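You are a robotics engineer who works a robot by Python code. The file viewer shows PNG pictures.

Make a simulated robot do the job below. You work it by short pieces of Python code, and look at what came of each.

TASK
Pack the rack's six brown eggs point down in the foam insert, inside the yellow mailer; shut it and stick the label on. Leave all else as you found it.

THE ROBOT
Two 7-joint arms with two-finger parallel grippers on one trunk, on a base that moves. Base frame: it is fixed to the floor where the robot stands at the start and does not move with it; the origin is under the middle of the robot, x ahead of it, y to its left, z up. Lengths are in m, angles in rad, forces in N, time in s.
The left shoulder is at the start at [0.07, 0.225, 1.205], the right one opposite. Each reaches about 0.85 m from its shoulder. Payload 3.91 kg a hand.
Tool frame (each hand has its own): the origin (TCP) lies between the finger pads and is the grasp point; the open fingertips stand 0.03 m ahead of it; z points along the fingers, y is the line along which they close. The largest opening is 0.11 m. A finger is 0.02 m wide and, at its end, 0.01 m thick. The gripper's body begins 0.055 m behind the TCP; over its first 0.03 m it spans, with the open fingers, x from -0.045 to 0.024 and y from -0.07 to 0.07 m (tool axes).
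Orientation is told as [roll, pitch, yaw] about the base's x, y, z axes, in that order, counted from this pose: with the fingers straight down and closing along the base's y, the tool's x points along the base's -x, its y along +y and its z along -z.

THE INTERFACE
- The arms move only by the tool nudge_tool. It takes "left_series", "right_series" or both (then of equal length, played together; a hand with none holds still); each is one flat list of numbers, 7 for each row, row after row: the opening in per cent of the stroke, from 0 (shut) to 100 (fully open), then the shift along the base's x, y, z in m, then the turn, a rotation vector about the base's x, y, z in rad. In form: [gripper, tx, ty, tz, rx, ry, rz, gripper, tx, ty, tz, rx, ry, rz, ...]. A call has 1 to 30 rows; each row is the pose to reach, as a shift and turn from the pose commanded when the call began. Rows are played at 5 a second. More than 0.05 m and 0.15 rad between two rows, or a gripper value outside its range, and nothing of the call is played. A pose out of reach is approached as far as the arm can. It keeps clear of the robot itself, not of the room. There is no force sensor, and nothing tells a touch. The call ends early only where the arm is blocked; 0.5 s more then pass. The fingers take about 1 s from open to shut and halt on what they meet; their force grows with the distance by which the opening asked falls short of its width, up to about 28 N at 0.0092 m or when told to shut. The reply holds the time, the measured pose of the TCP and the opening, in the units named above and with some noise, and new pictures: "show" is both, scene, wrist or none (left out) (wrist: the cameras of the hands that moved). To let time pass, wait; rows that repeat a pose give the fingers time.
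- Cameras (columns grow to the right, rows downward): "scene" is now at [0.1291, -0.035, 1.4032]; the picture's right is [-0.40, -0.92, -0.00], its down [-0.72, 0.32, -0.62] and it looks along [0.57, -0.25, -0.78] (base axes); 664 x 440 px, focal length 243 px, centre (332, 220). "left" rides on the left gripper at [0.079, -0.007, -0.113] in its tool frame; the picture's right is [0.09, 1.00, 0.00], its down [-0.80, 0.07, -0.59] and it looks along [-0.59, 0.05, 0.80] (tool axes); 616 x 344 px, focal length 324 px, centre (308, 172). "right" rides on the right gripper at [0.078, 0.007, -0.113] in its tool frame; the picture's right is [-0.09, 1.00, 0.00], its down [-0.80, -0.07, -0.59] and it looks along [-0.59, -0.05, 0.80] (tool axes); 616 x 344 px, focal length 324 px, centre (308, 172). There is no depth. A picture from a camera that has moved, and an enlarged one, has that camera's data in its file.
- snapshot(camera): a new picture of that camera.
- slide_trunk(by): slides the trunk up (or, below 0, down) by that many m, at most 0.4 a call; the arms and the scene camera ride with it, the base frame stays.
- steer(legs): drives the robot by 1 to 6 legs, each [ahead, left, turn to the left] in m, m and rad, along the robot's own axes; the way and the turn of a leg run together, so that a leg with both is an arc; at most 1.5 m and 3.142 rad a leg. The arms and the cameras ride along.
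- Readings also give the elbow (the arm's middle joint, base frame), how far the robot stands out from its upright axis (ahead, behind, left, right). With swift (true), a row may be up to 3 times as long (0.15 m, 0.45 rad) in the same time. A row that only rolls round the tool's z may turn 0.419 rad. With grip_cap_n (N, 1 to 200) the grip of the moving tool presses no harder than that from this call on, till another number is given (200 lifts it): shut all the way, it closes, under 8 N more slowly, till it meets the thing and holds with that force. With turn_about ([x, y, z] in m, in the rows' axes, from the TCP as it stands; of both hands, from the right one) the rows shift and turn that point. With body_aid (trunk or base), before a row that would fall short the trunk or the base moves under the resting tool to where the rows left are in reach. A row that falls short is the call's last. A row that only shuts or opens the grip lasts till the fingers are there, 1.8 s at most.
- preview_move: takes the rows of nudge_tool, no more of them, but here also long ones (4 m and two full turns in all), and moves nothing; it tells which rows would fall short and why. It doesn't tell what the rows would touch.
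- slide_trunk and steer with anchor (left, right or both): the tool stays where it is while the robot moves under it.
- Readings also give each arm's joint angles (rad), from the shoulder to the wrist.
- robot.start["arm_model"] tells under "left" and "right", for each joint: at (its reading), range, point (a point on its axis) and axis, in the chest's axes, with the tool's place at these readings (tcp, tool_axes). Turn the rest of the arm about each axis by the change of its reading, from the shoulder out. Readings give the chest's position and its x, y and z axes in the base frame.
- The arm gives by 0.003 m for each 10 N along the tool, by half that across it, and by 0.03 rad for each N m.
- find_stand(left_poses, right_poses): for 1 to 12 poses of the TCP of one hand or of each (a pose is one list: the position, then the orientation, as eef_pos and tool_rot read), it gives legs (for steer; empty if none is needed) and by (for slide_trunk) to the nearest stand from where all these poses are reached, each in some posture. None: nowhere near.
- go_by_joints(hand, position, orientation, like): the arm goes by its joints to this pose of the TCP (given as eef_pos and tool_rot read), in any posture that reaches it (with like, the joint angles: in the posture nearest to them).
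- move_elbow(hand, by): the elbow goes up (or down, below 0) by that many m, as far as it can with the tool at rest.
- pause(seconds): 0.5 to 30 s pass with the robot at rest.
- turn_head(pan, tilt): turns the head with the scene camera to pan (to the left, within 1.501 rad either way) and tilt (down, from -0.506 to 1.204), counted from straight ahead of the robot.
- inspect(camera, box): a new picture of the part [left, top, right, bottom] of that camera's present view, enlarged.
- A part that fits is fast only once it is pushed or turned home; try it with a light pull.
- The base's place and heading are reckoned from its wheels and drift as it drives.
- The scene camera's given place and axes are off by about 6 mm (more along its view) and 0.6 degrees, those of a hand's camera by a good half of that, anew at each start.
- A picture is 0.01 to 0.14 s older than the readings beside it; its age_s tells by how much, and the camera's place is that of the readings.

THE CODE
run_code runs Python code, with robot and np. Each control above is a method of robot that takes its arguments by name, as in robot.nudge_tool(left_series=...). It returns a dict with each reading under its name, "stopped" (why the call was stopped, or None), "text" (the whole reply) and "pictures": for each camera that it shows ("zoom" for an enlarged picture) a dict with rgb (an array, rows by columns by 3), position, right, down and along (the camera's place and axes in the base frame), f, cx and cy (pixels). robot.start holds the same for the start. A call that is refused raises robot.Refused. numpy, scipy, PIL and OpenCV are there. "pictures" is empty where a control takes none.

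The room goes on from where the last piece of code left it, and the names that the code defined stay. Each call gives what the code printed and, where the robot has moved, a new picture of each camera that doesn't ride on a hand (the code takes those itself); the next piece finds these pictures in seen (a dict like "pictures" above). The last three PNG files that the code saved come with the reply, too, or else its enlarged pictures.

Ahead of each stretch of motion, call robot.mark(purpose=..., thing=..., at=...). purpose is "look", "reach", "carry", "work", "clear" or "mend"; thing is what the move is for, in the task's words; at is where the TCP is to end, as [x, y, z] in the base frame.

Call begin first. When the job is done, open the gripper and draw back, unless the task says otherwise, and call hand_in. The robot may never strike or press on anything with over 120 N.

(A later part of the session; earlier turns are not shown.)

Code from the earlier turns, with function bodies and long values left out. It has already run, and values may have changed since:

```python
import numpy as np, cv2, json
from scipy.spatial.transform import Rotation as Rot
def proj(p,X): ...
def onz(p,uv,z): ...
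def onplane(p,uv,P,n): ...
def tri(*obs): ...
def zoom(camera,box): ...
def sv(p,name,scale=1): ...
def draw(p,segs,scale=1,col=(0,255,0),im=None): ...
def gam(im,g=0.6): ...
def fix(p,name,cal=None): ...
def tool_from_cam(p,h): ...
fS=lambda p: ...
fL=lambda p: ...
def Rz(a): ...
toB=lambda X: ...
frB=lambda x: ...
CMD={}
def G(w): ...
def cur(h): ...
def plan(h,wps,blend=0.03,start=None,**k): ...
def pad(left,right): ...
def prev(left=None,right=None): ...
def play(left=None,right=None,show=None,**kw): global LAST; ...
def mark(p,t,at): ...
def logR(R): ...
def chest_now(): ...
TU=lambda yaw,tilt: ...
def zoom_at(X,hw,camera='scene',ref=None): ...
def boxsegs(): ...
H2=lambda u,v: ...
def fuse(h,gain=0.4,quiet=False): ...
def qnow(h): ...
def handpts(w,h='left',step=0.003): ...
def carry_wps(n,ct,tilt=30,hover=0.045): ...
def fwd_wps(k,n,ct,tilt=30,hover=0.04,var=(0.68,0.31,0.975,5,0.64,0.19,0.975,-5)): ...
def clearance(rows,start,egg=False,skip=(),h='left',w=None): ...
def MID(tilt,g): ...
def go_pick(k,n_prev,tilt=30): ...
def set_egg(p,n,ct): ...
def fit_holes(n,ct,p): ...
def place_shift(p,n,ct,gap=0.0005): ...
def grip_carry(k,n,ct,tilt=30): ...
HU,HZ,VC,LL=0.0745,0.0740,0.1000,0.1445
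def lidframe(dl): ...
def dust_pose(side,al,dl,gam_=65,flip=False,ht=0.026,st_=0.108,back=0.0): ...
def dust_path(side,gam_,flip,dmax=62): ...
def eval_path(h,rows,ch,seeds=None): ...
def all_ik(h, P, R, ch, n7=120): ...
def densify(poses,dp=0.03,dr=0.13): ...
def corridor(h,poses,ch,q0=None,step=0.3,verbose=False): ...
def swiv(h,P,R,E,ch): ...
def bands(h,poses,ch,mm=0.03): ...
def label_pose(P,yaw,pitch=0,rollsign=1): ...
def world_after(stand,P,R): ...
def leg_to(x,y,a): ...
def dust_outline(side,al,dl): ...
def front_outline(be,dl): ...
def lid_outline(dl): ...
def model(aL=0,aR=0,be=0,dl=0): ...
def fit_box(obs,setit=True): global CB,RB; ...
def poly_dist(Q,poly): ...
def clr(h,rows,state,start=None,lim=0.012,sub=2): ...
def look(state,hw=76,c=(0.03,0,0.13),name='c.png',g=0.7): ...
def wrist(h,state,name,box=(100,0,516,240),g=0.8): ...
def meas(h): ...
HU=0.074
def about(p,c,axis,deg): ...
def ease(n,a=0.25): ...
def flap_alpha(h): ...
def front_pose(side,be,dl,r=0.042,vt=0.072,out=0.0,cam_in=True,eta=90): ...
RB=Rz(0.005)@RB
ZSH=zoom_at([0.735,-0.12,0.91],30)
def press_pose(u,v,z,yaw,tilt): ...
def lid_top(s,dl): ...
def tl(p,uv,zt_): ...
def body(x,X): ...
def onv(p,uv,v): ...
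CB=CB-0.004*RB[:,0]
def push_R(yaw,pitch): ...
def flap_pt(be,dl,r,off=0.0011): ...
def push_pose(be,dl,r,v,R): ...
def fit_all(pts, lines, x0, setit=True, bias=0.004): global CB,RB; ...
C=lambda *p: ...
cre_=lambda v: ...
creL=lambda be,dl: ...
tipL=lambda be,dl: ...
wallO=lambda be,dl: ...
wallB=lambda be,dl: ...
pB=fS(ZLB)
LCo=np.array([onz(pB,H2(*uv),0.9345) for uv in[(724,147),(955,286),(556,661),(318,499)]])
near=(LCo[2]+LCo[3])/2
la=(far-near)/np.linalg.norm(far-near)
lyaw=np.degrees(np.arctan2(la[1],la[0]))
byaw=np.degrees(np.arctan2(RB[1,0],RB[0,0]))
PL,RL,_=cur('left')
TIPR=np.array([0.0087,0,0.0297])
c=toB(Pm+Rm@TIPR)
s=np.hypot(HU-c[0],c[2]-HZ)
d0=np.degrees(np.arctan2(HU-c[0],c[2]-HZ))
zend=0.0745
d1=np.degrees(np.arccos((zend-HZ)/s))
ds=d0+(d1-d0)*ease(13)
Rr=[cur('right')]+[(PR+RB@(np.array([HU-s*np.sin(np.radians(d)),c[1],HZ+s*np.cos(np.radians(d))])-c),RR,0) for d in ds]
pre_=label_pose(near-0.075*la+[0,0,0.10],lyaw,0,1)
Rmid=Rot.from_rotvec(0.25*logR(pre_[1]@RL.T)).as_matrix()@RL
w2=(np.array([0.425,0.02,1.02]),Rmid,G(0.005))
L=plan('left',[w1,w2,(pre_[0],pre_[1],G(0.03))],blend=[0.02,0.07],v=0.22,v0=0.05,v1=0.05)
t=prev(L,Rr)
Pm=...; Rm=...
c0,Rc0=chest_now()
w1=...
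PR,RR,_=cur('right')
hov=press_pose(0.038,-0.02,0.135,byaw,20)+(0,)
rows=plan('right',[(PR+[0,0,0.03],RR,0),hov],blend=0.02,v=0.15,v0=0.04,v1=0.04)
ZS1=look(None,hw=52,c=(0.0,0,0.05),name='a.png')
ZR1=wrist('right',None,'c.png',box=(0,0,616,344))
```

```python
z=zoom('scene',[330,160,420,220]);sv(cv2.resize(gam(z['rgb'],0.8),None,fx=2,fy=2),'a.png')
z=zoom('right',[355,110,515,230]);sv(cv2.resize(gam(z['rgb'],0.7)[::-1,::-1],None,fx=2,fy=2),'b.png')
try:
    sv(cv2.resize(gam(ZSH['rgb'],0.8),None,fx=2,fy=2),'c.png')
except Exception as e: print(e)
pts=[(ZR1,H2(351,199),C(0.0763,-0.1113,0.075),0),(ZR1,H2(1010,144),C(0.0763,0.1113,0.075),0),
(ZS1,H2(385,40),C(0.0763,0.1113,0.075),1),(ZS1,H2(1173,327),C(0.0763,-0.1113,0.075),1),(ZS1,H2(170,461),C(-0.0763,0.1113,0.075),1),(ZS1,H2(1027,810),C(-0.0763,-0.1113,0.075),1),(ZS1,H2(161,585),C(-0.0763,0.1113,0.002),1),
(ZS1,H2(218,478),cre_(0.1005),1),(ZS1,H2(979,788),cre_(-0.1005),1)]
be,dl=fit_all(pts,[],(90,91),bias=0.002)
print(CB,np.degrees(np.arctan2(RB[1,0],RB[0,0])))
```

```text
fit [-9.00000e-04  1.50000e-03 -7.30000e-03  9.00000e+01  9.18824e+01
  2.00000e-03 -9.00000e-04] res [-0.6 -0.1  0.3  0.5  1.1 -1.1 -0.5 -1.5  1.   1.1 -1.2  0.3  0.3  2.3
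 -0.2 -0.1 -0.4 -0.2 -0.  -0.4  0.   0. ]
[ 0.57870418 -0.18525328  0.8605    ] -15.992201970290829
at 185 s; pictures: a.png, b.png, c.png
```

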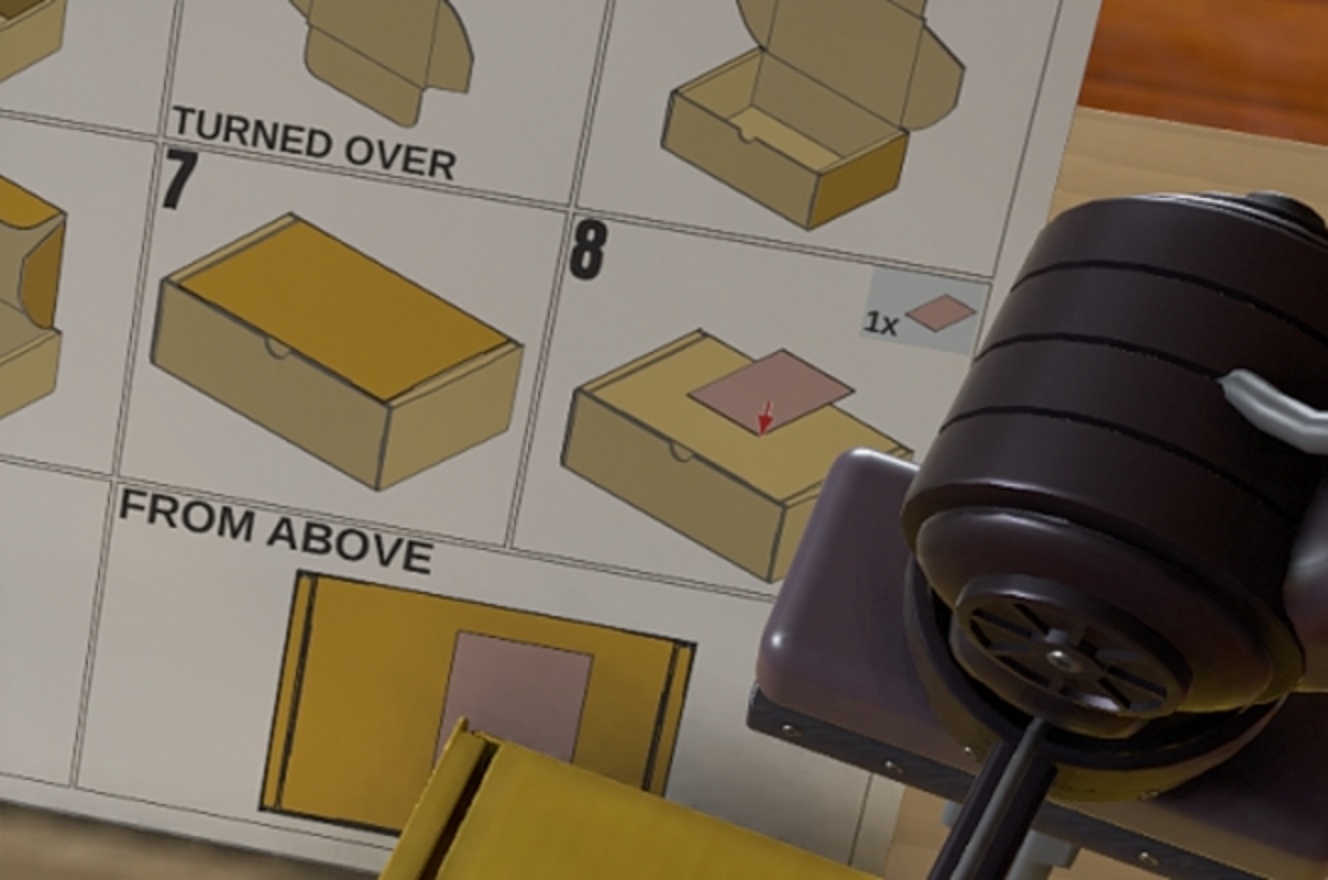

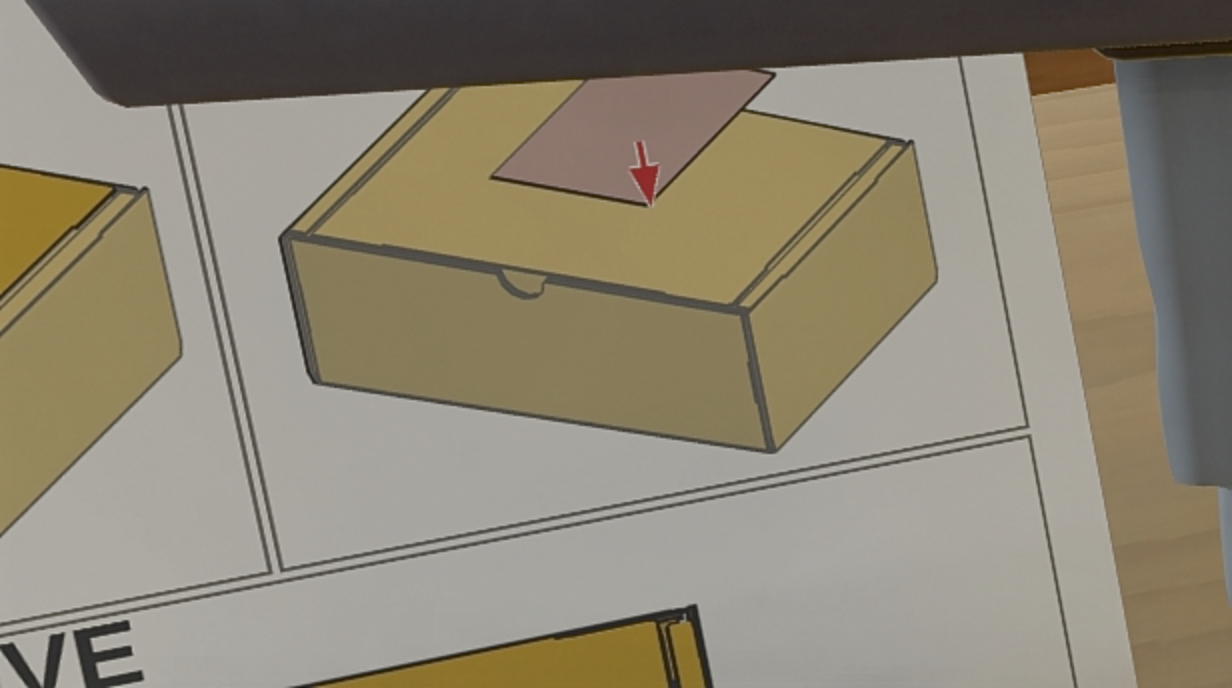

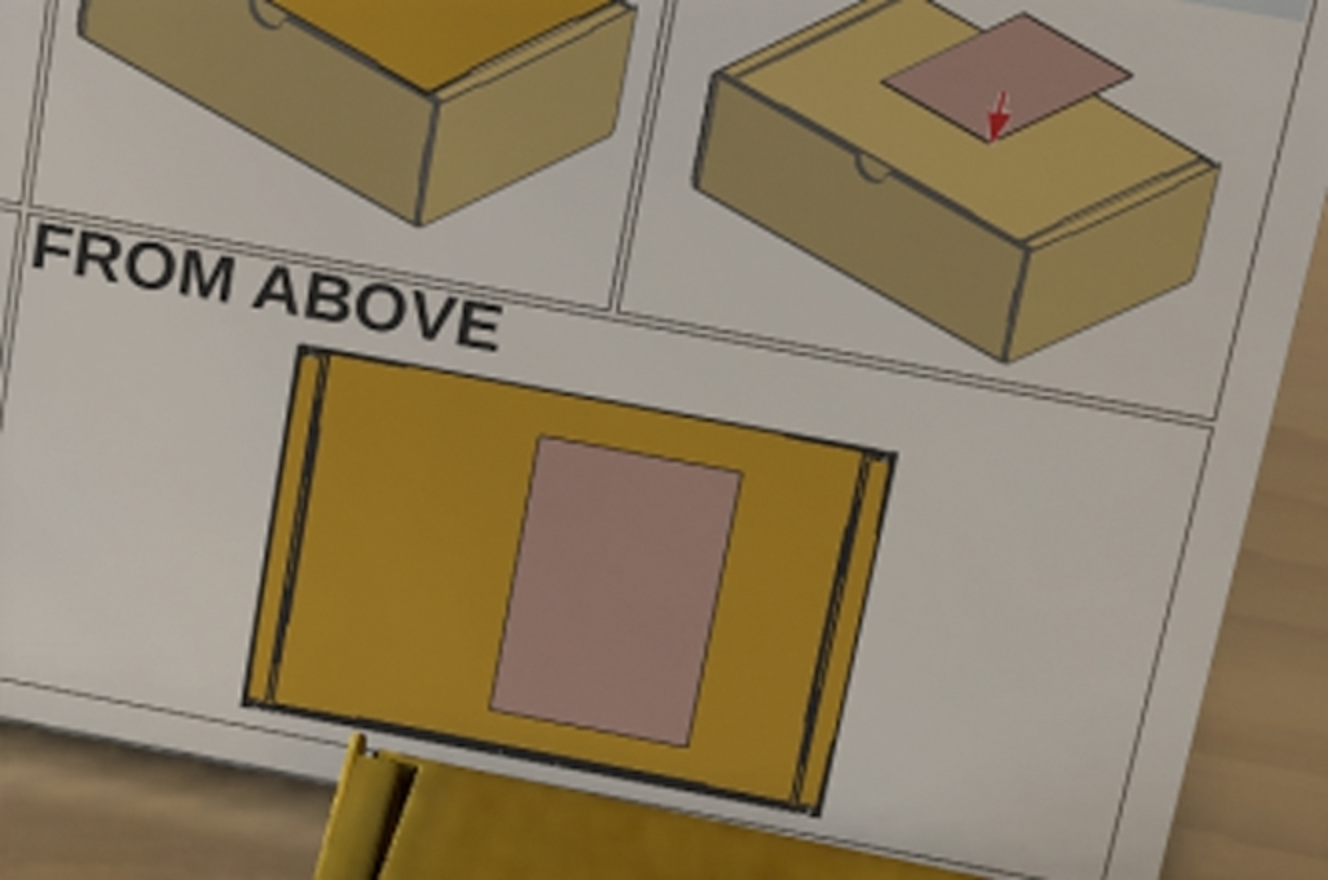

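```python
r=robot.snapshot(camera='left');LA=fL(r['pictures']['left'])
sv(draw(LA,[np.vstack([LCo,LCo[:1]])],scale=2,im=cv2.resize(gam(LA['rgb'],0.8),None,fx=2,fy=2)),'a.png')
Pl,Rl=meas('left');print(Pl,CMD['left']['P'])
mark('reach','label',Pl-[0,0,0.10])
r=robot.slide_trunk(by=-0.10,anchor='right');LAST=r;print(r['text'])
CMD['left']['P']=CMD['left']['P']-[0,0,0.10]
fuse('left',0.7);fuse('right',0.7)
r=robot.snapshot(camera='left');LB=fL(r['pictures']['left'])
sv(draw(LB,[np.vstack([LCo,LCo[:1]])],scale=2,im=cv2.resize(gam(LB['rgb'],0.8),None,fx=2,fy=2)),'b.png')
z=zoom_at(np.array([0.51,0.45,0.934]),50);ZLB3=fS(z);sv(draw(ZLB3,[np.vstack([LCo,LCo[:1]])],scale=2,im=cv2.resize(gam(z['rgb'],0.8),None,fx=2,fy=2)),'c.png')
```

```text
[0.42212904 0.49459381 1.03540465] [0.42189871 0.49478122 1.0345    ]
t: 187.2
left_eef_pos: [0.4231, 0.4954, 0.9366]
left_tool_rot: [1.564, 0.002, -1.97]
left_gripper_width: 0.0302
left_joint angles: [-0.417, 0.883, -0.206, 0.668, 1.08, 1.206, 0.173]
left_elbow: [0.0969, 0.3656, 1.1501]
right_eef_pos: [0.6103, -0.2135, 1.0271]
right_tool_rot: [0.004, -0.353, -0.273]
right_gripper_width: 0.0
right_joint angles: [0.585, -0.147, -0.192, 1.374, -1.107, -1.724, 1.452]
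right_elbow: [0.246, -0.296, 1.1009]
trunk travel left (down, up): [-0.831, 0.109]
robot x, y, heading: [0.0264, -0.0853, -0.14]
stands out: [0.618, 0.265, 0.761, 0.284]
chest position: [0.0303, -0.0822, 1.3363]
chest axes: [[0.9905, -0.1372, -0.0027], [0.1372, 0.9905, -0.0025], [0.003, 0.0021, 1.0]]
head pan, tilt: [0.3, 0.97]
fuse left cam [-0.3 -2.1  2.7] read [1.2 0.6 2.1] [ 0.004  0.004 -0.005]
fuse right cam [ 1.8  1.3 -0.6] read [1.5 2.1 0.7] [ 0.002 -0.004  0.001]
at 187 s; pictures: scene, a.png, b.png, c.png
```

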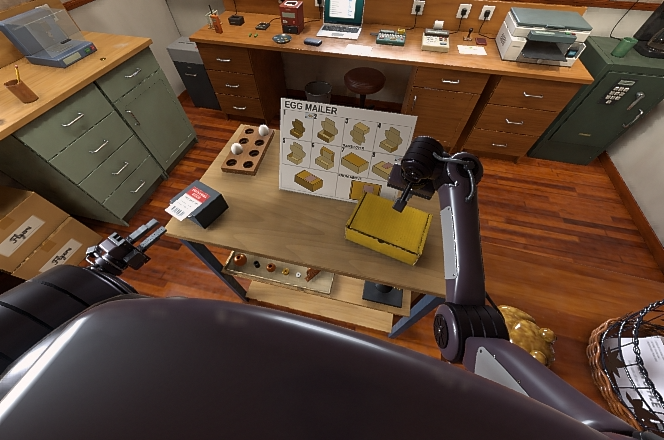

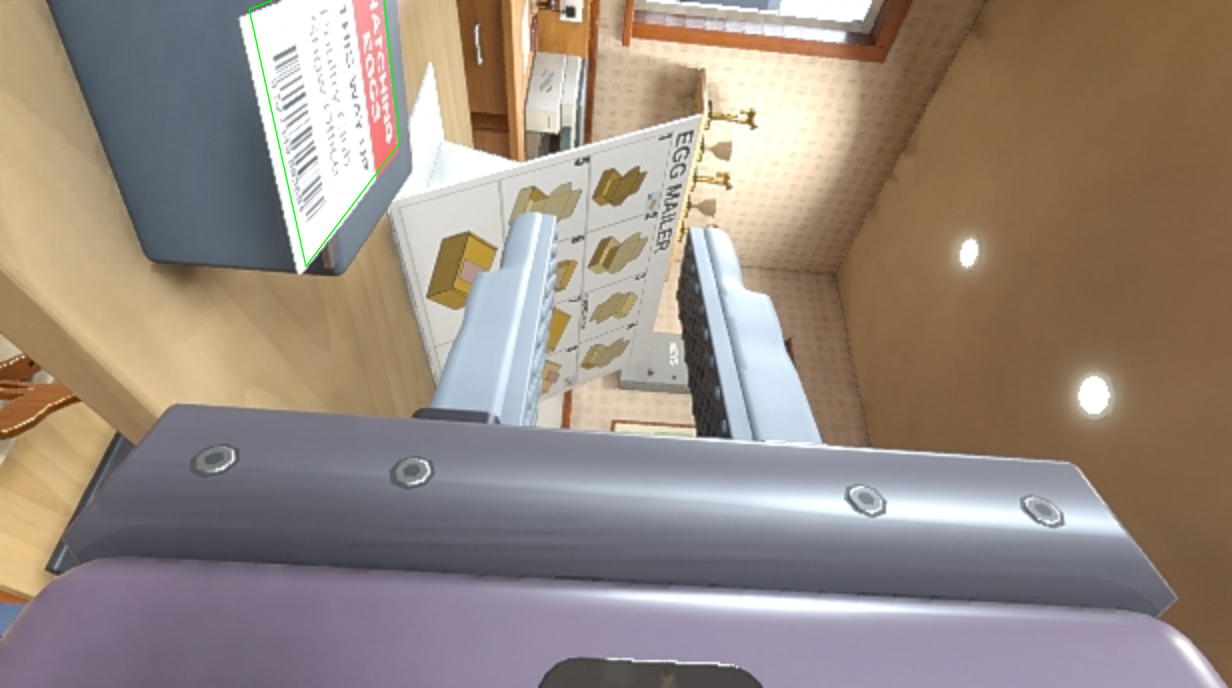

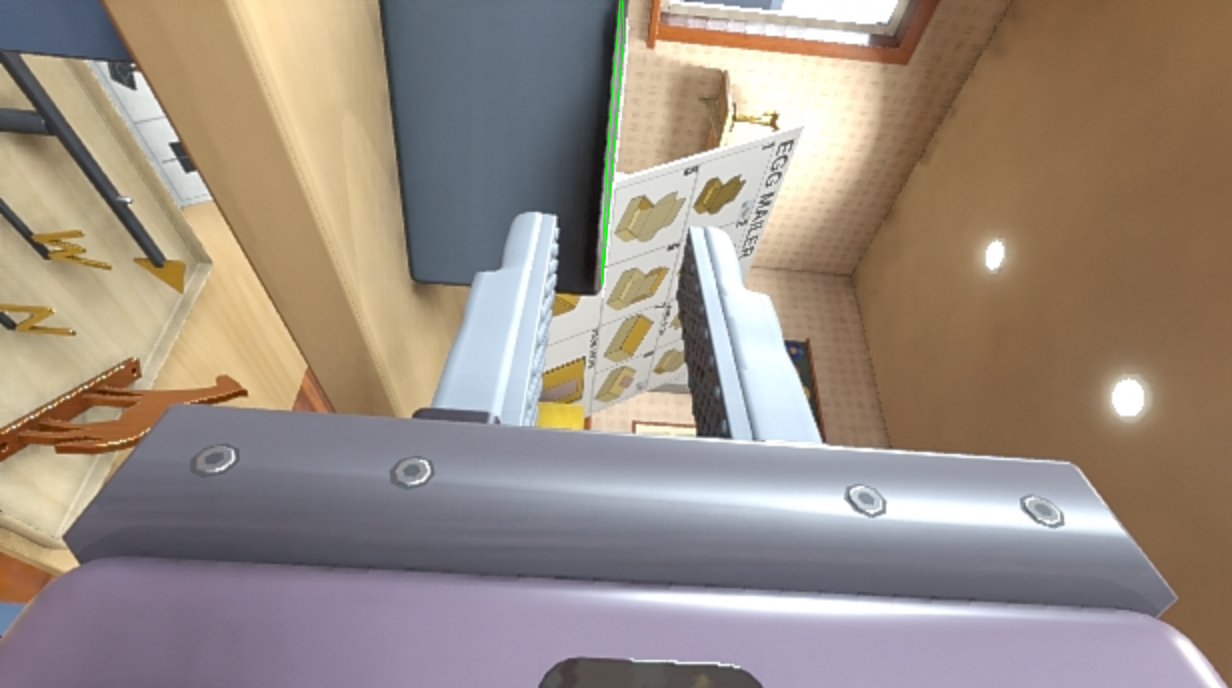

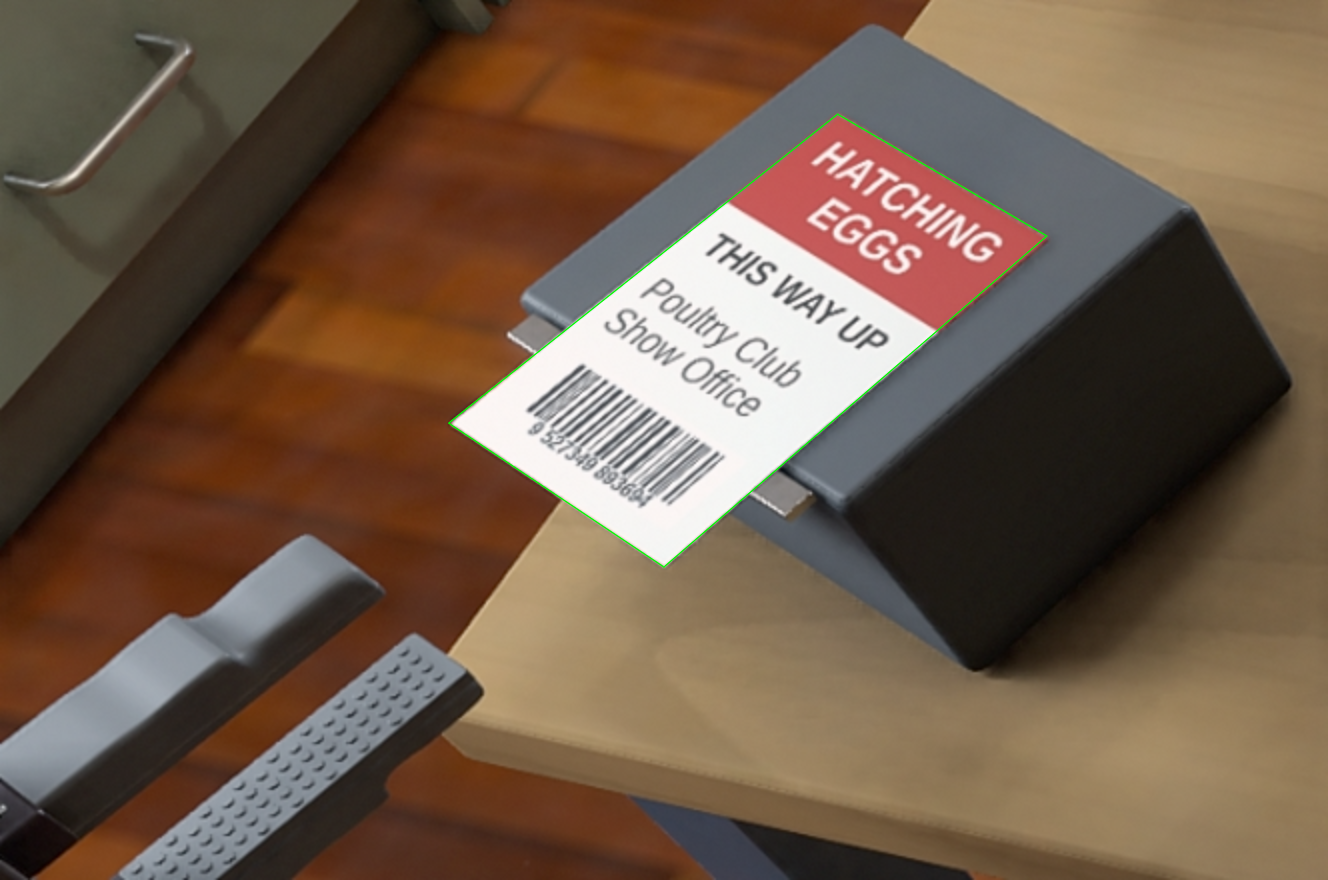

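```python
z=zoom('left',[250,40,400,170]);zl=fix(z,'left');sv(cv2.resize(gam(z['rgb'],1.0),None,fx=2,fy=2),'a.png')
print(tri((LA,H2(301,273)),(ZLB3,H2(664,568)),(pB,H2(556,661))))
print(tri((LA,H2(240,17)),(ZLB3,H2(449,424)),(pB,H2(318,499))))
print(tri((LA,H2(398,147)),(ZLB3,H2(1047,236)),(pB,H2(955,286))))
print(proj(zl,LCo[2])*2,proj(zl,LCo[3])*2,proj(zl,near)*2,proj(zl,near+[0,0,0.001])*2)
print(meas('left'),CMD['left'])
```

```text
(array([0.47535763, 0.43042431, 0.93420916]), [0.0017, 0.0007, 0.001])
(array([0.50542354, 0.50089778, 0.93369751]), [0.002, 0.0009, 0.0011])
(array([0.58141708, 0.38685103, 0.93464029]), [0.0014, 0.0007, 0.0007])
[488.81462329 542.72893916] [ 546.62275633 -110.34881267] [514.36173487 254.11470237] [523.15550865 254.87537143]
(array([0.42222845, 0.49373977, 0.93694472]), array([[ 0.38820203,  0.00424815,  0.9215645 ],
       [ 0.92157212, -0.00396218, -0.38818697],
       [ 0.00200233,  0.99998313, -0.0054531 ]])) {'P': array([0.42212953, 0.49405221, 0.9362113 ]), 'R': array([[ 0.38669927,  0.00297589,  0.92220107],
       [ 0.92220481, -0.00277111, -0.38669189],
       [ 0.00140477,  0.99999173, -0.00381596]]), 'g': np.float64(27.27272727272727)}
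at 187 s; pictures: a.png
```

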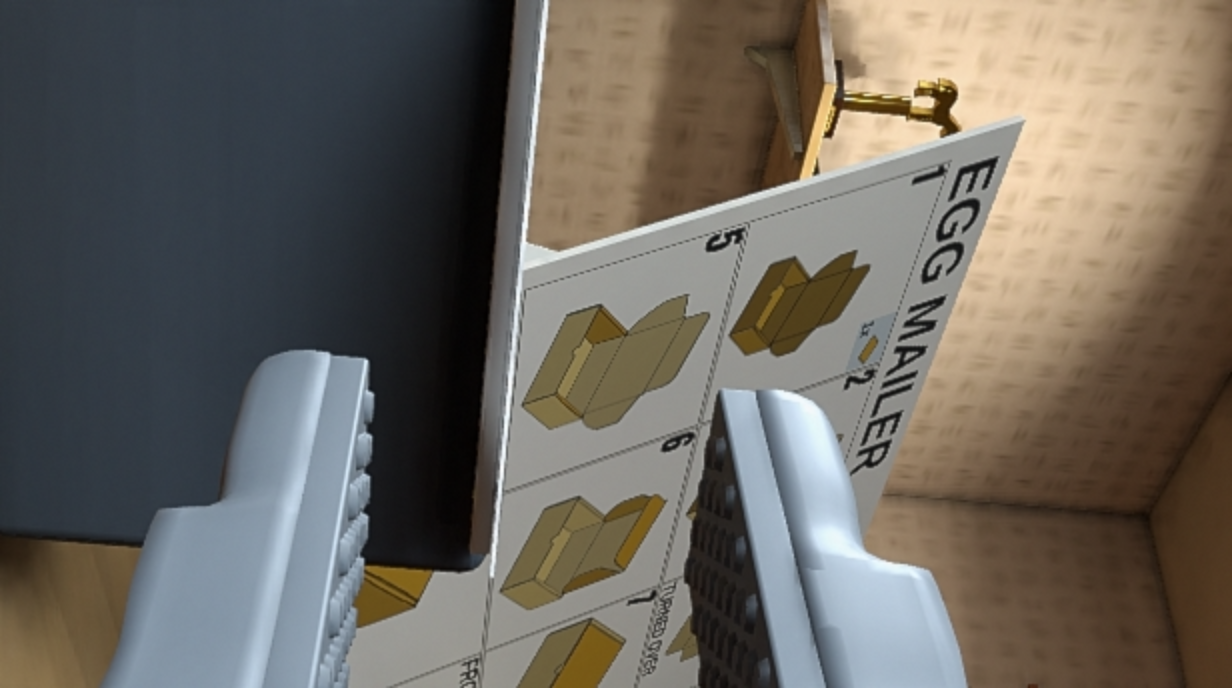

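```python
Pc,Rc_=tool_from_cam(LB_raw,'left') if 'LB_raw' in globals() else tool_from_cam(robot.snapshot(camera='left')['pictures']['left'],'left')
print(Pc)
Pm,Rm=meas('left');P,R,g=cur('left')
near2=np.array([0.4900,0.4658,0.9354])
tg=near2-0.013*la
d=tg-Pm;d[2]=0.9354-Pc[2]
Rt=label_pose(tg,lyaw,0,1)[1];Rcmd=(Rt@Rm.T)@R
print(d.round(4),logR(Rt@Rm.T).round(3))
rows=plan('left',[(P+d*[0.5,0.5,1],Rcmd,G(0.022)),(P+d,Rcmd,G(0.014))],blend=0.02,v=0.08,v0=0.04,v1=0.025)
print(len(rows))
mark('reach','label',tg)
play(left=rows+[(P+d,Rcmd,0)],grip_cap_n=200)
z=zoom('left',[200,0,450,200]);sv(cv2.resize(gam(z['rgb'],1.0),None,fx=2,fy=2),'a.png')
z=zoom_at(np.array([0.52,0.45,0.934]),50);ZLB4=fS(z);sv(draw(ZLB4,[np.vstack([LCo,LCo[:1]])],scale=2,im=cv2.resize(gam(z['rgb'],0.8),None,fx=2,fy=2)),'c.png')
```

```text
[0.42164742 0.49263295 0.93717453]
[ 0.0558 -0.023  -0.0018] [-0.004 -0.004  0.005]
5
left pos [0.4784 0.4717 0.9344] err mm [ 0.5  0.6 -0. ] rot err [-0.002 -0.006 -0.005] w 0.0004 q [-0.3   0.93 -0.37  0.73  1.    1.06  0.09] elb [0.12 0.37 1.16]
t 189.2 stopped None
at 189 s; pictures: scene, a.png, c.png
```

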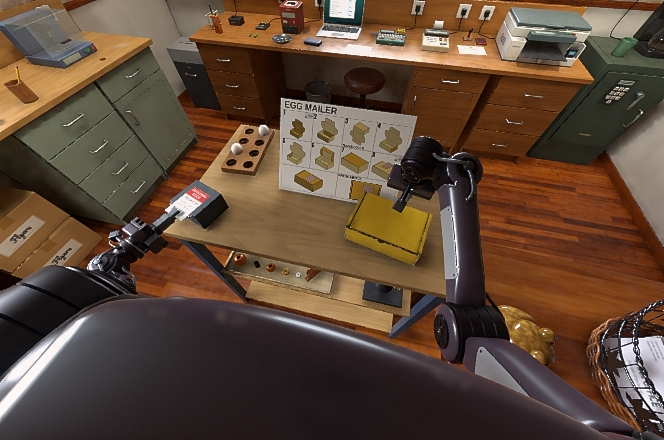

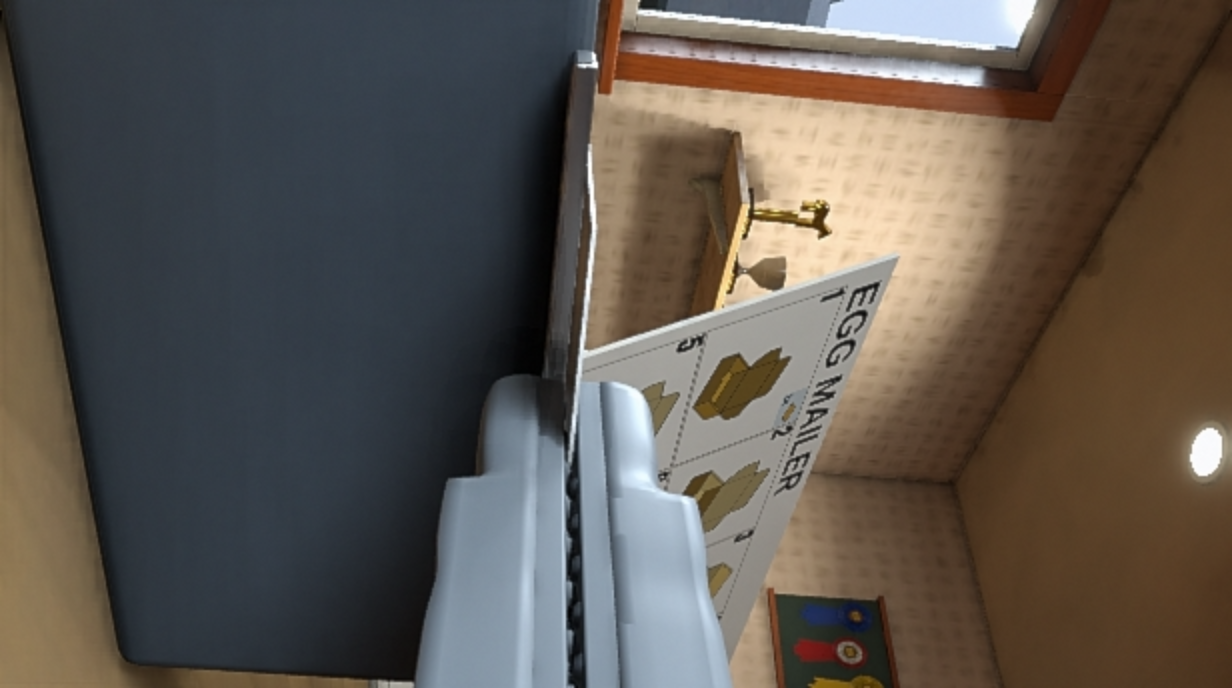

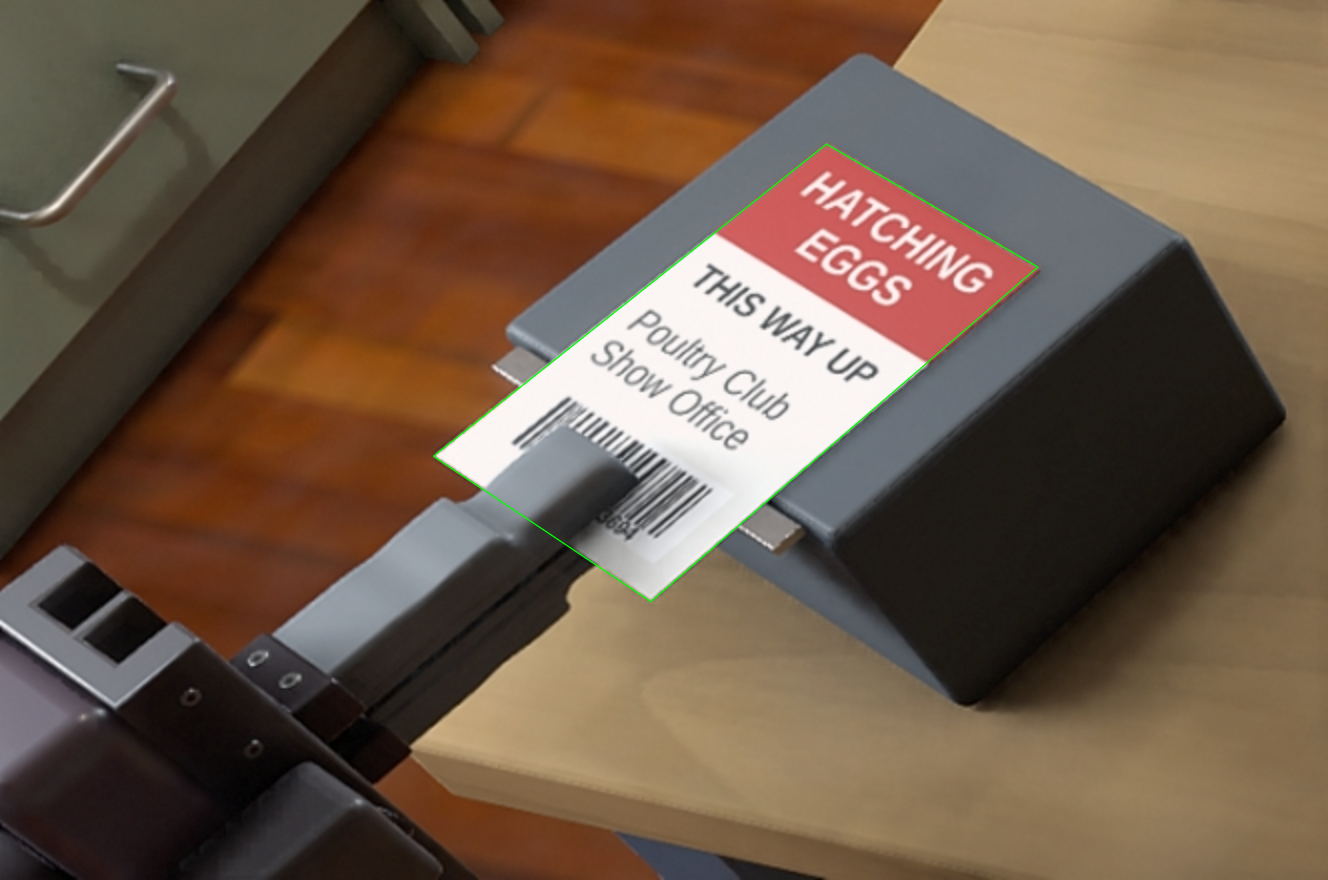

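```python
P,R,g=cur('left')
LAB0=(P.copy(),R.copy())
w1=(P-0.006*la+[0,0,0.010],R,0);w2=(P-0.022*la+[0,0,0.035],R,0)
rows=plan('left',[w1,w2],blend=0.005,v=0.05,v0=0.015,v1=0.03,acc=0.08)
print(len(rows))
mark('carry','label',w2[0])
play(left=rows)
z=zoom('left',[150,0,500,200]);sv(cv2.resize(gam(z['rgb'],1.0),None,fx=2,fy=2),'a.png')
LCs=LCo+(w2[0]-P)
z=zoom_at(np.array([0.52,0.45,0.944]),50);ZLB5=fS(z);sv(draw(ZLB5,[np.vstack([LCs,LCs[:1]])],scale=2,im=cv2.resize(gam(z['rgb'],0.8),None,fx=2,fy=2)),'c.png')
```

```text
6
left pos [0.4572 0.48   0.9687] err mm [-0.4  0.5 -0.7] rot err [-0.001 -0.004 -0.001] w 0.0004 q [-0.52  1.04 -0.31  0.88  1.13  0.94  0.18] elb [0.1  0.39 1.19]
t 191.0 stopped None
at 191 s; pictures: scene, a.png, c.png
```

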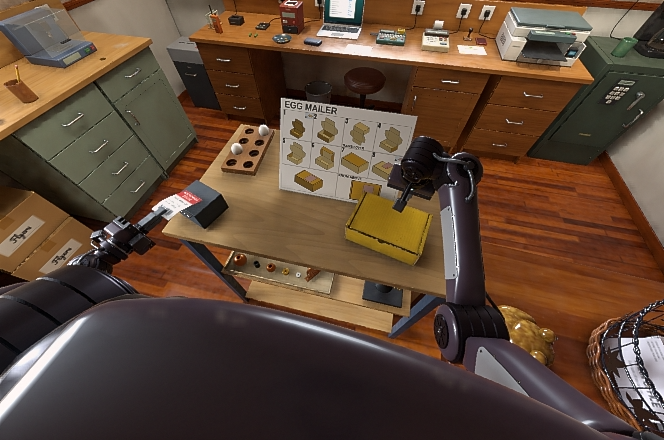

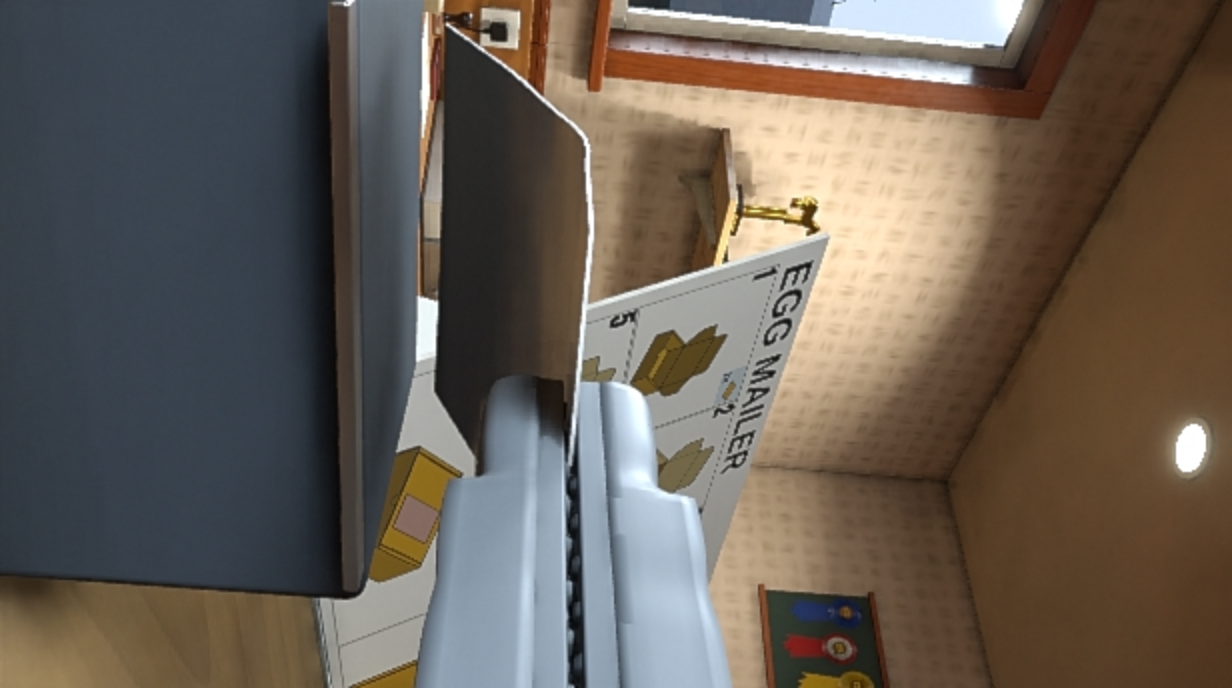

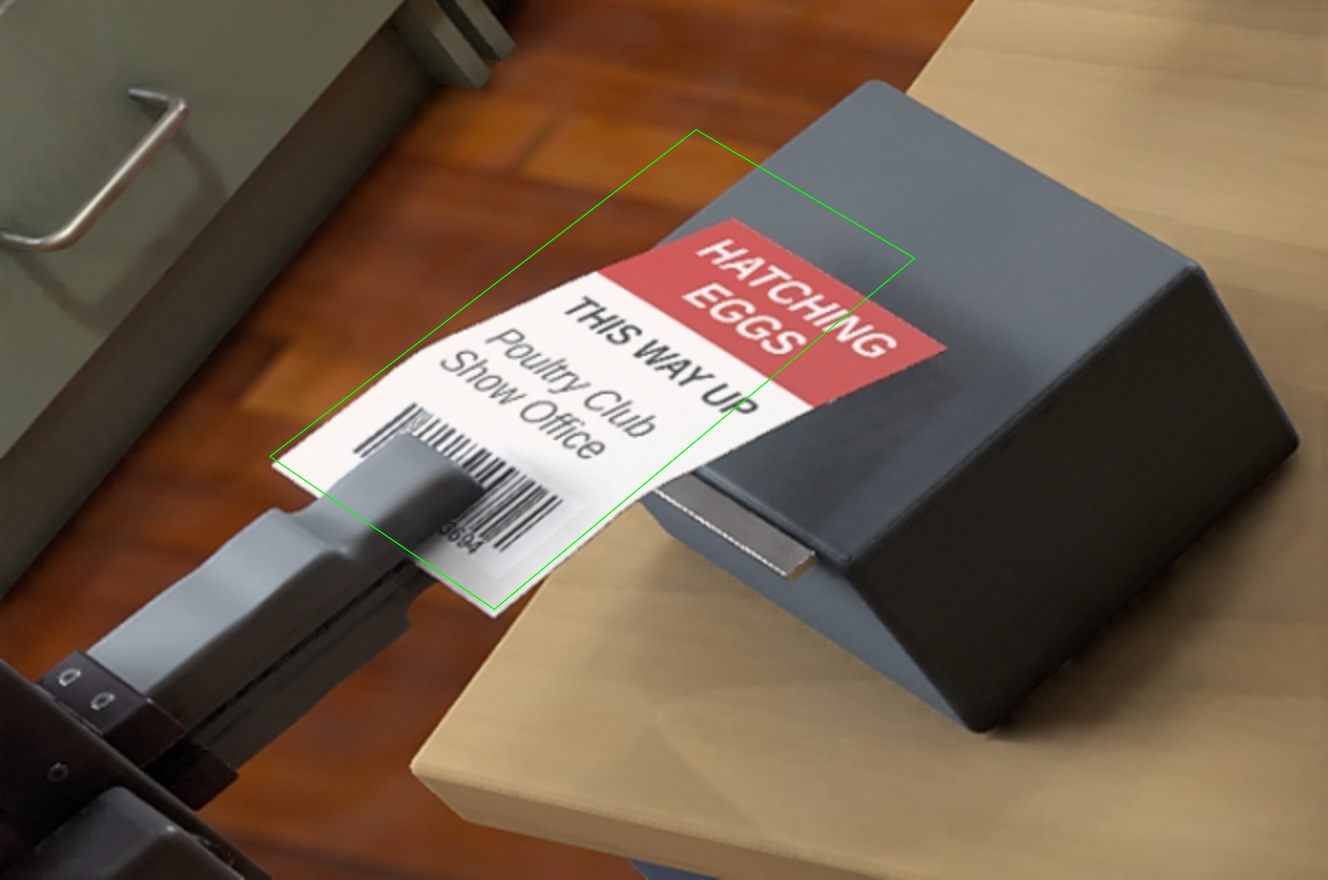

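```python
z=zoom('left',[150,0,500,200]);zl=fix(z,'left')
Pm,Rm=meas('left')
for nm,a,b in(('farL',(448,25),(733,217)),('farR',(436,397),(946,348)),('bendL',(585,135),(425,345)),('nearL',(592,232),(272,466))):
    X,e=tri((zl,H2(*a)),(ZLB5,H2(*b)));print(nm,X.round(4),e,'tool',((X-Pm)@Rm).round(4))
print('nearR',((onz(ZLB5,H2(495,617),Pm[2])-Pm)@Rm).round(4),'nearL',((onz(ZLB5,H2(272,466),Pm[2])-Pm)@Rm).round(4))
z=zoom('left',[250,0,340,90]);sv(cv2.resize(gam(z['rgb'],1.0),None,fx=2,fy=2),'a.png');zl2=fix(z,'left')
# left edge on the plane tool x=+0.038
for uv in[(448,25),(520,78),(555,107),(585,135),(590,180),(592,232)]:
    X=onplane(zl,H2(*uv),Pm+0.0375*Rm[:,0],Rm[:,0]);print(uv,((X-Pm)@Rm).round(4))
```

```text
farL [0.5845 0.4651 0.9452] [0.0004, 0.0004] tool [ 0.0357 -0.0245  0.123 ]
farR [0.5534 0.3948 0.9457] [0.0011, 0.0011] tool [-0.0411 -0.024   0.1213]
bendL [0.5197 0.4922 0.9697] [0.0005, 0.0005] tool [0.036  0.0004 0.053 ]
nearL [0.483  0.5071 0.9695] [0.0005, 0.0005] tool [0.0357 0.0004 0.0134]
nearR [-0.0386 -0.0001  0.0131] nearL [ 0.0369 -0.0001  0.0136]
(448, 25) [ 0.0375 -0.0239  0.1117]
(520, 78) [ 0.0375 -0.0099  0.0754]
(555, 107) [ 0.0375 -0.0044  0.0593]
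(585, 135) [ 0.0375 -0.0003  0.0457]
(590, 180) [ 0.0375 -0.0001  0.0255]
(592, 232) [ 0.0375 -0.0004  0.0069]
at 191 s; pictures: a.png
```

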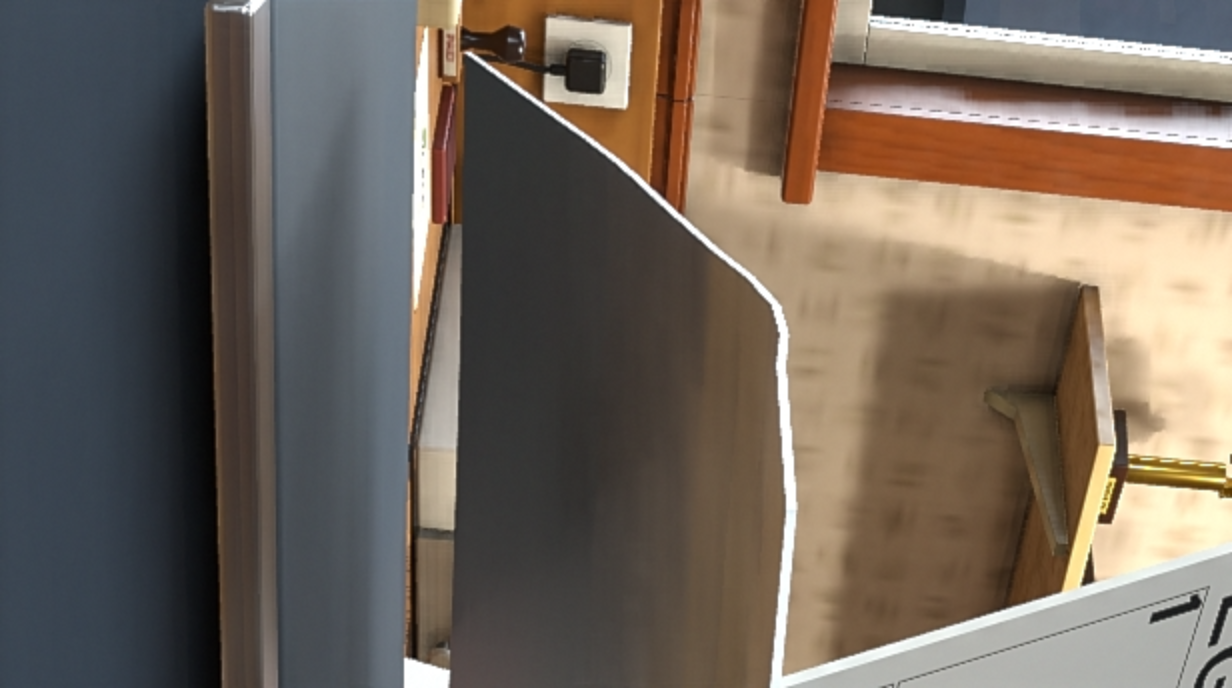

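```python
from scipy.spatial import cKDTree
byaw=np.degrees(np.arctan2(RB[1,0],RB[0,0]))
def lab_tcp(u,z,pitch=14,v=-0.0185): return label_pose(frB([u,v,z]),byaw+0.6,pitch,1)
def hh(Lr,Rr):
    Lr,Rr=pad(Lr,Rr);o=[]
    for a,b in zip(Lr,Rr):
        A=a[0]+handpts(a[2]*0.0011,'left',0.004)@a[1].T;B=b[0]+handpts(b[2]*0.0011,'right',0.004)@b[1].T
        o.append(cKDTree(A).query(B)[0].min())
    return np.round(np.array(o)*1000).astype(int)
PL,RL,_=cur('left')
hovL=lab_tcp(-0.059,0.135)
w1=label_pose(PL+[-0.003,-0.03,0.03],lyaw,0,1)
w2=label_pose(frB([-0.075,0.10,0.158]),byaw,11,1)
L=plan('left',[w1,w2,hovL],blend=[0.03,0.05],v=0.19,v0=0.05,v1=0.04)
ch=chest_now()
for dy in(40,55):
    hovR=press_pose(0.040,-0.02,0.135,byaw+dy,20)+(0,)
    Rr=plan('right',[hovR],n=10)
    print(dy,hh(L,Rr),hh([lab_tcp(-0.0687,0.094)],[press_pose(0.040,-0.02,0.072,byaw+dy,20)+(0,)]),hh([lab_tcp(-0.0687,0.094)],[press_pose(0.0,-0.02,0.072,byaw+dy,20)+(0,)]))
    print(corridor('right',[cur('right'),hovR]+[press_pose(u,-0.02,0.072,byaw+dy,20)+(0,) for u in(0.04,-0.04)],ch,q0=qnow('right')))
    prev(L,Rr)
print(corridor('left',[cur('left'),w1,w2,hovL,lab_tcp(-0.0687,0.094),lab_tcp(-0.12,0.11)],ch,q0=qnow('left')))
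clr('left',L+[lab_tcp(-0.0687,0.094)],(91,91,90,91.9),lim=0.05)
prev(L[::2]+[L[-1],lab_tcp(-0.0687,0.094),lab_tcp(-0.12,0.11)],None)
```

```text
40 [611 581 547 514 480 447 410 374 338 301 265 229 193 158 125  96  73  59
  54  53] [51] [18]
(0.19, [0.6, -0.1, -0.3, 1.4, -0.8, -1.7, 1.2], [0.1, -0.1, -0.3, 1.7, -0.2, -1.6, -0.1])
PREVIEW right hand would fall short: row 7, 8, 9, 10, 11, 12, 13, 14, 15, 16, 17, 18, 19, 20 (row 7: the arm would meet the robot's body; short by 0.0 m and 0.07 rad; another posture of the arm reaches the last pose; with body_aid the robot looks for a place from which the rows are in reach)
55 [612 583 550 518 484 448 412 377 341 306 269 233 197 162 129 101  80  60
  53  52] [51] [17]
(0.13, [0.6, -0.1, -0.3, 1.4, -0.8, -1.7, 1.2], [0.1, -0.2, -0.1, 1.7, -0.3, -1.6, -0.4])
PREVIEW right hand would fall short: row 5, 6, 7, 8, 9, 10, 11, 12, 13, 14, 15, 16, 17, 18, 19, 20 (row 5: the arm would meet the robot's body; short by 0.001 m and 0.052 rad; another posture of the arm reaches the last pose; with body_aid the robot looks for a place from which the rows are in reach)
(0.21, [-0.6, 1.0, -0.1, 1.0, 0.9, 1.0, -0.0], [-0.3, 0.0, -0.8, 1.8, 0.7, -0.1, -1.7])
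clear left {'body': (2.0, 20), 'front': (7.6, 20), 'lid': (5.4, 20)}
PREVIEW every row is in reach
at 191 s; pictures: scene
```

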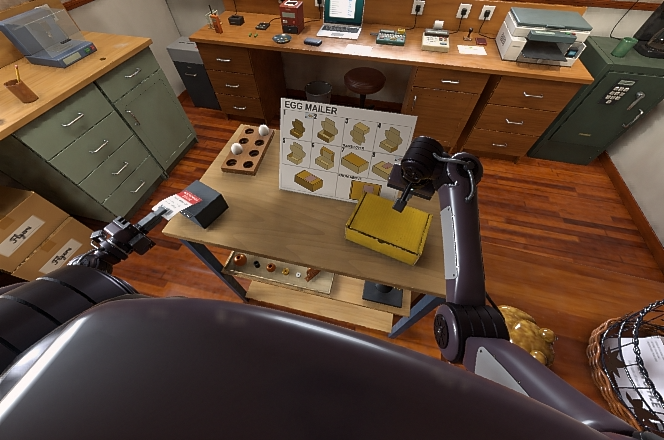

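```python
def tip_pose(u,v,z,R,w=0.0):
    # lowest fingertip corner at height z, fingertip centre over (u,v)
    cs=np.array([[sx*0.0087,sy*(w/2+0.008),0.0297] for sx in(-1,1) for sy in(-1,1)])@R.T
    low=cs[:,2].min();k=cs[:,2]<low+0.001;c=cs[k].mean(0)
    X=frB([u,v,z]);return (np.array([X[0]-c[0],X[1]-c[1],X[2]-low]),R,G(w))
for dy,tl_,ro in((20,20,0),(25,15,0),(0,15,40),(0,15,-40),(0,15,0),(10,12,20)):
    R_=TU(byaw+dy,tl_)@Rz(np.radians(ro))
    hovR=tip_pose(0.040,-0.02,0.135,R_)
    Rr=plan('right',[hovR],n=6)
    dabs=[tip_pose(u,-0.02,0.072,R_) for u in(0.04,0,-0.04)]
    print(dy,tl_,ro,'cam',toB(hovR[0]+R_@[0.083,0.007,-0.12]).round(3),hh(L[-4:],[hovR]),hh([lab_tcp(-0.0687,0.094)],dabs[:1]))
    prev(None,Rr+dabs)
```

```text
20 20 0 cam [-0.076 -0.055  0.25 ] [66 47 34 31] [21]
PREVIEW every row is in reach
25 15 0 cam [-0.063 -0.06   0.26 ] [70 61 50 47] [36]
PREVIEW every row is in reach
0 15 40 cam [-0.044  0.039  0.267] [60 60 59 58] [53]
PREVIEW every row is in reach
0 15 -40 cam [-0.053 -0.069  0.265] [67 62 59 58] [52]
PREVIEW right hand would fall short: row 9 (row 9: the arm would meet the robot's body; short by 0.006 m and 0.0 rad; another posture of the arm reaches the last pose; with body_aid the robot looks for a place from which the rows are in reach)
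0 15 0 cam [-0.071 -0.013  0.26 ] [46 41 43 44] [33]
PREVIEW every row is in reach
10 12 20 cam [-0.06   0.003  0.268] [56 52 53 54] [43]
PREVIEW every row is in reach
at 191 s; pictures: scene
```

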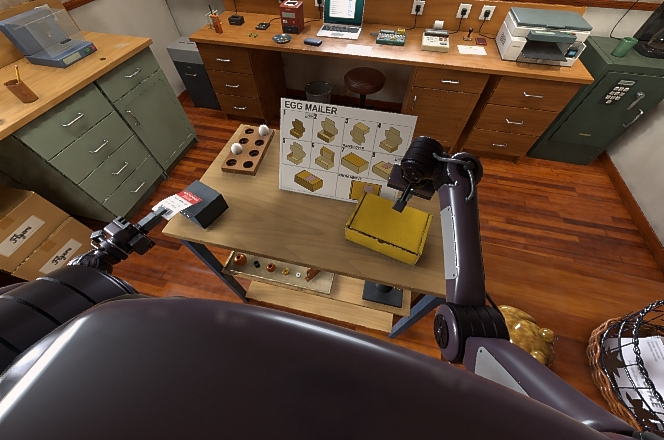

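```python
R_=TU(byaw,12)
hovR=tip_pose(0.040,-0.02,0.135,R_,0.036)
Rr=plan('right',[hovR],n=6)
print(hh(L[-4:],[hovR]),hh([lab_tcp(-0.0687,0.094)],[tip_pose(0.04,-0.02,0.072,R_,0.036)]))
Lp,Rp_=pad(L,Rr)
t=prev(Lp+[lab_tcp(-0.0687,0.094)]*2+[lab_tcp(-0.13,0.11)]*3,Rp_+[hovR]+[tip_pose(u,-0.02,0.072,R_,0.036) for u in(0.04,0.04,0,-0.04)])
t2=prev(L,Rr)
if 'every row' in t2:
    mark('carry','label',hovL[0])
    play(left=L,right=Rr)
    LT=frB([[0.0573,0.0177,0.075],[0.0573,-0.0577,0.075],[-0.0573,-0.0577,0.0712],[-0.0573,0.0177,0.0712],[0.0573,0.0177,0.075]])
    z=zoom_at(frB([0,-0.01,0.08]),55);ZS1=fS(z);sv(draw(ZS1,boxsegs()+[LT],scale=2,im=cv2.resize(gam(z['rgb'],0.8),None,fx=2,fy=2)),'a.png')
    z=zoom('right',[100,0,560,257]);ZR1=fix(z,'right');sv(draw(ZR1,boxsegs()+[LT],scale=2,im=cv2.resize(gam(z['rgb'],0.8),None,fx=2,fy=2)),'b.png')
    z=zoom('left',[120,0,470,200]);ZL1=fix(z,'left');sv(draw(ZL1,boxsegs()+[LT],scale=2,im=cv2.resize(gam(z['rgb'],0.8),None,fx=2,fy=2)),'c.png')
```

```text
[54 50 51 52] [41]
PREVIEW every row is in reach
PREVIEW every row is in reach
left pos [ 0.5173 -0.1865  0.9954] err mm [ 0.4  0.3 -0.1] rot err [ 0.004 -0.006  0.   ] w 0.0004 q [-0.02  0.09 -0.96  1.73  0.85 -0.31 -1.61] elb [0.13 0.14 1.04]
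right pos [ 0.6117 -0.2156  1.0267] err mm [-2.2  0.5  0.3] rot err [ 0.002 -0.001 -0.001] w 0.0359 q [ 0.56 -0.15 -0.28  1.39 -0.33 -1.79  0.78] elb [ 0.25 -0.29  1.09]
t 197.1 stopped None
at 197 s; pictures: scene, a.png, b.png, c.png
```

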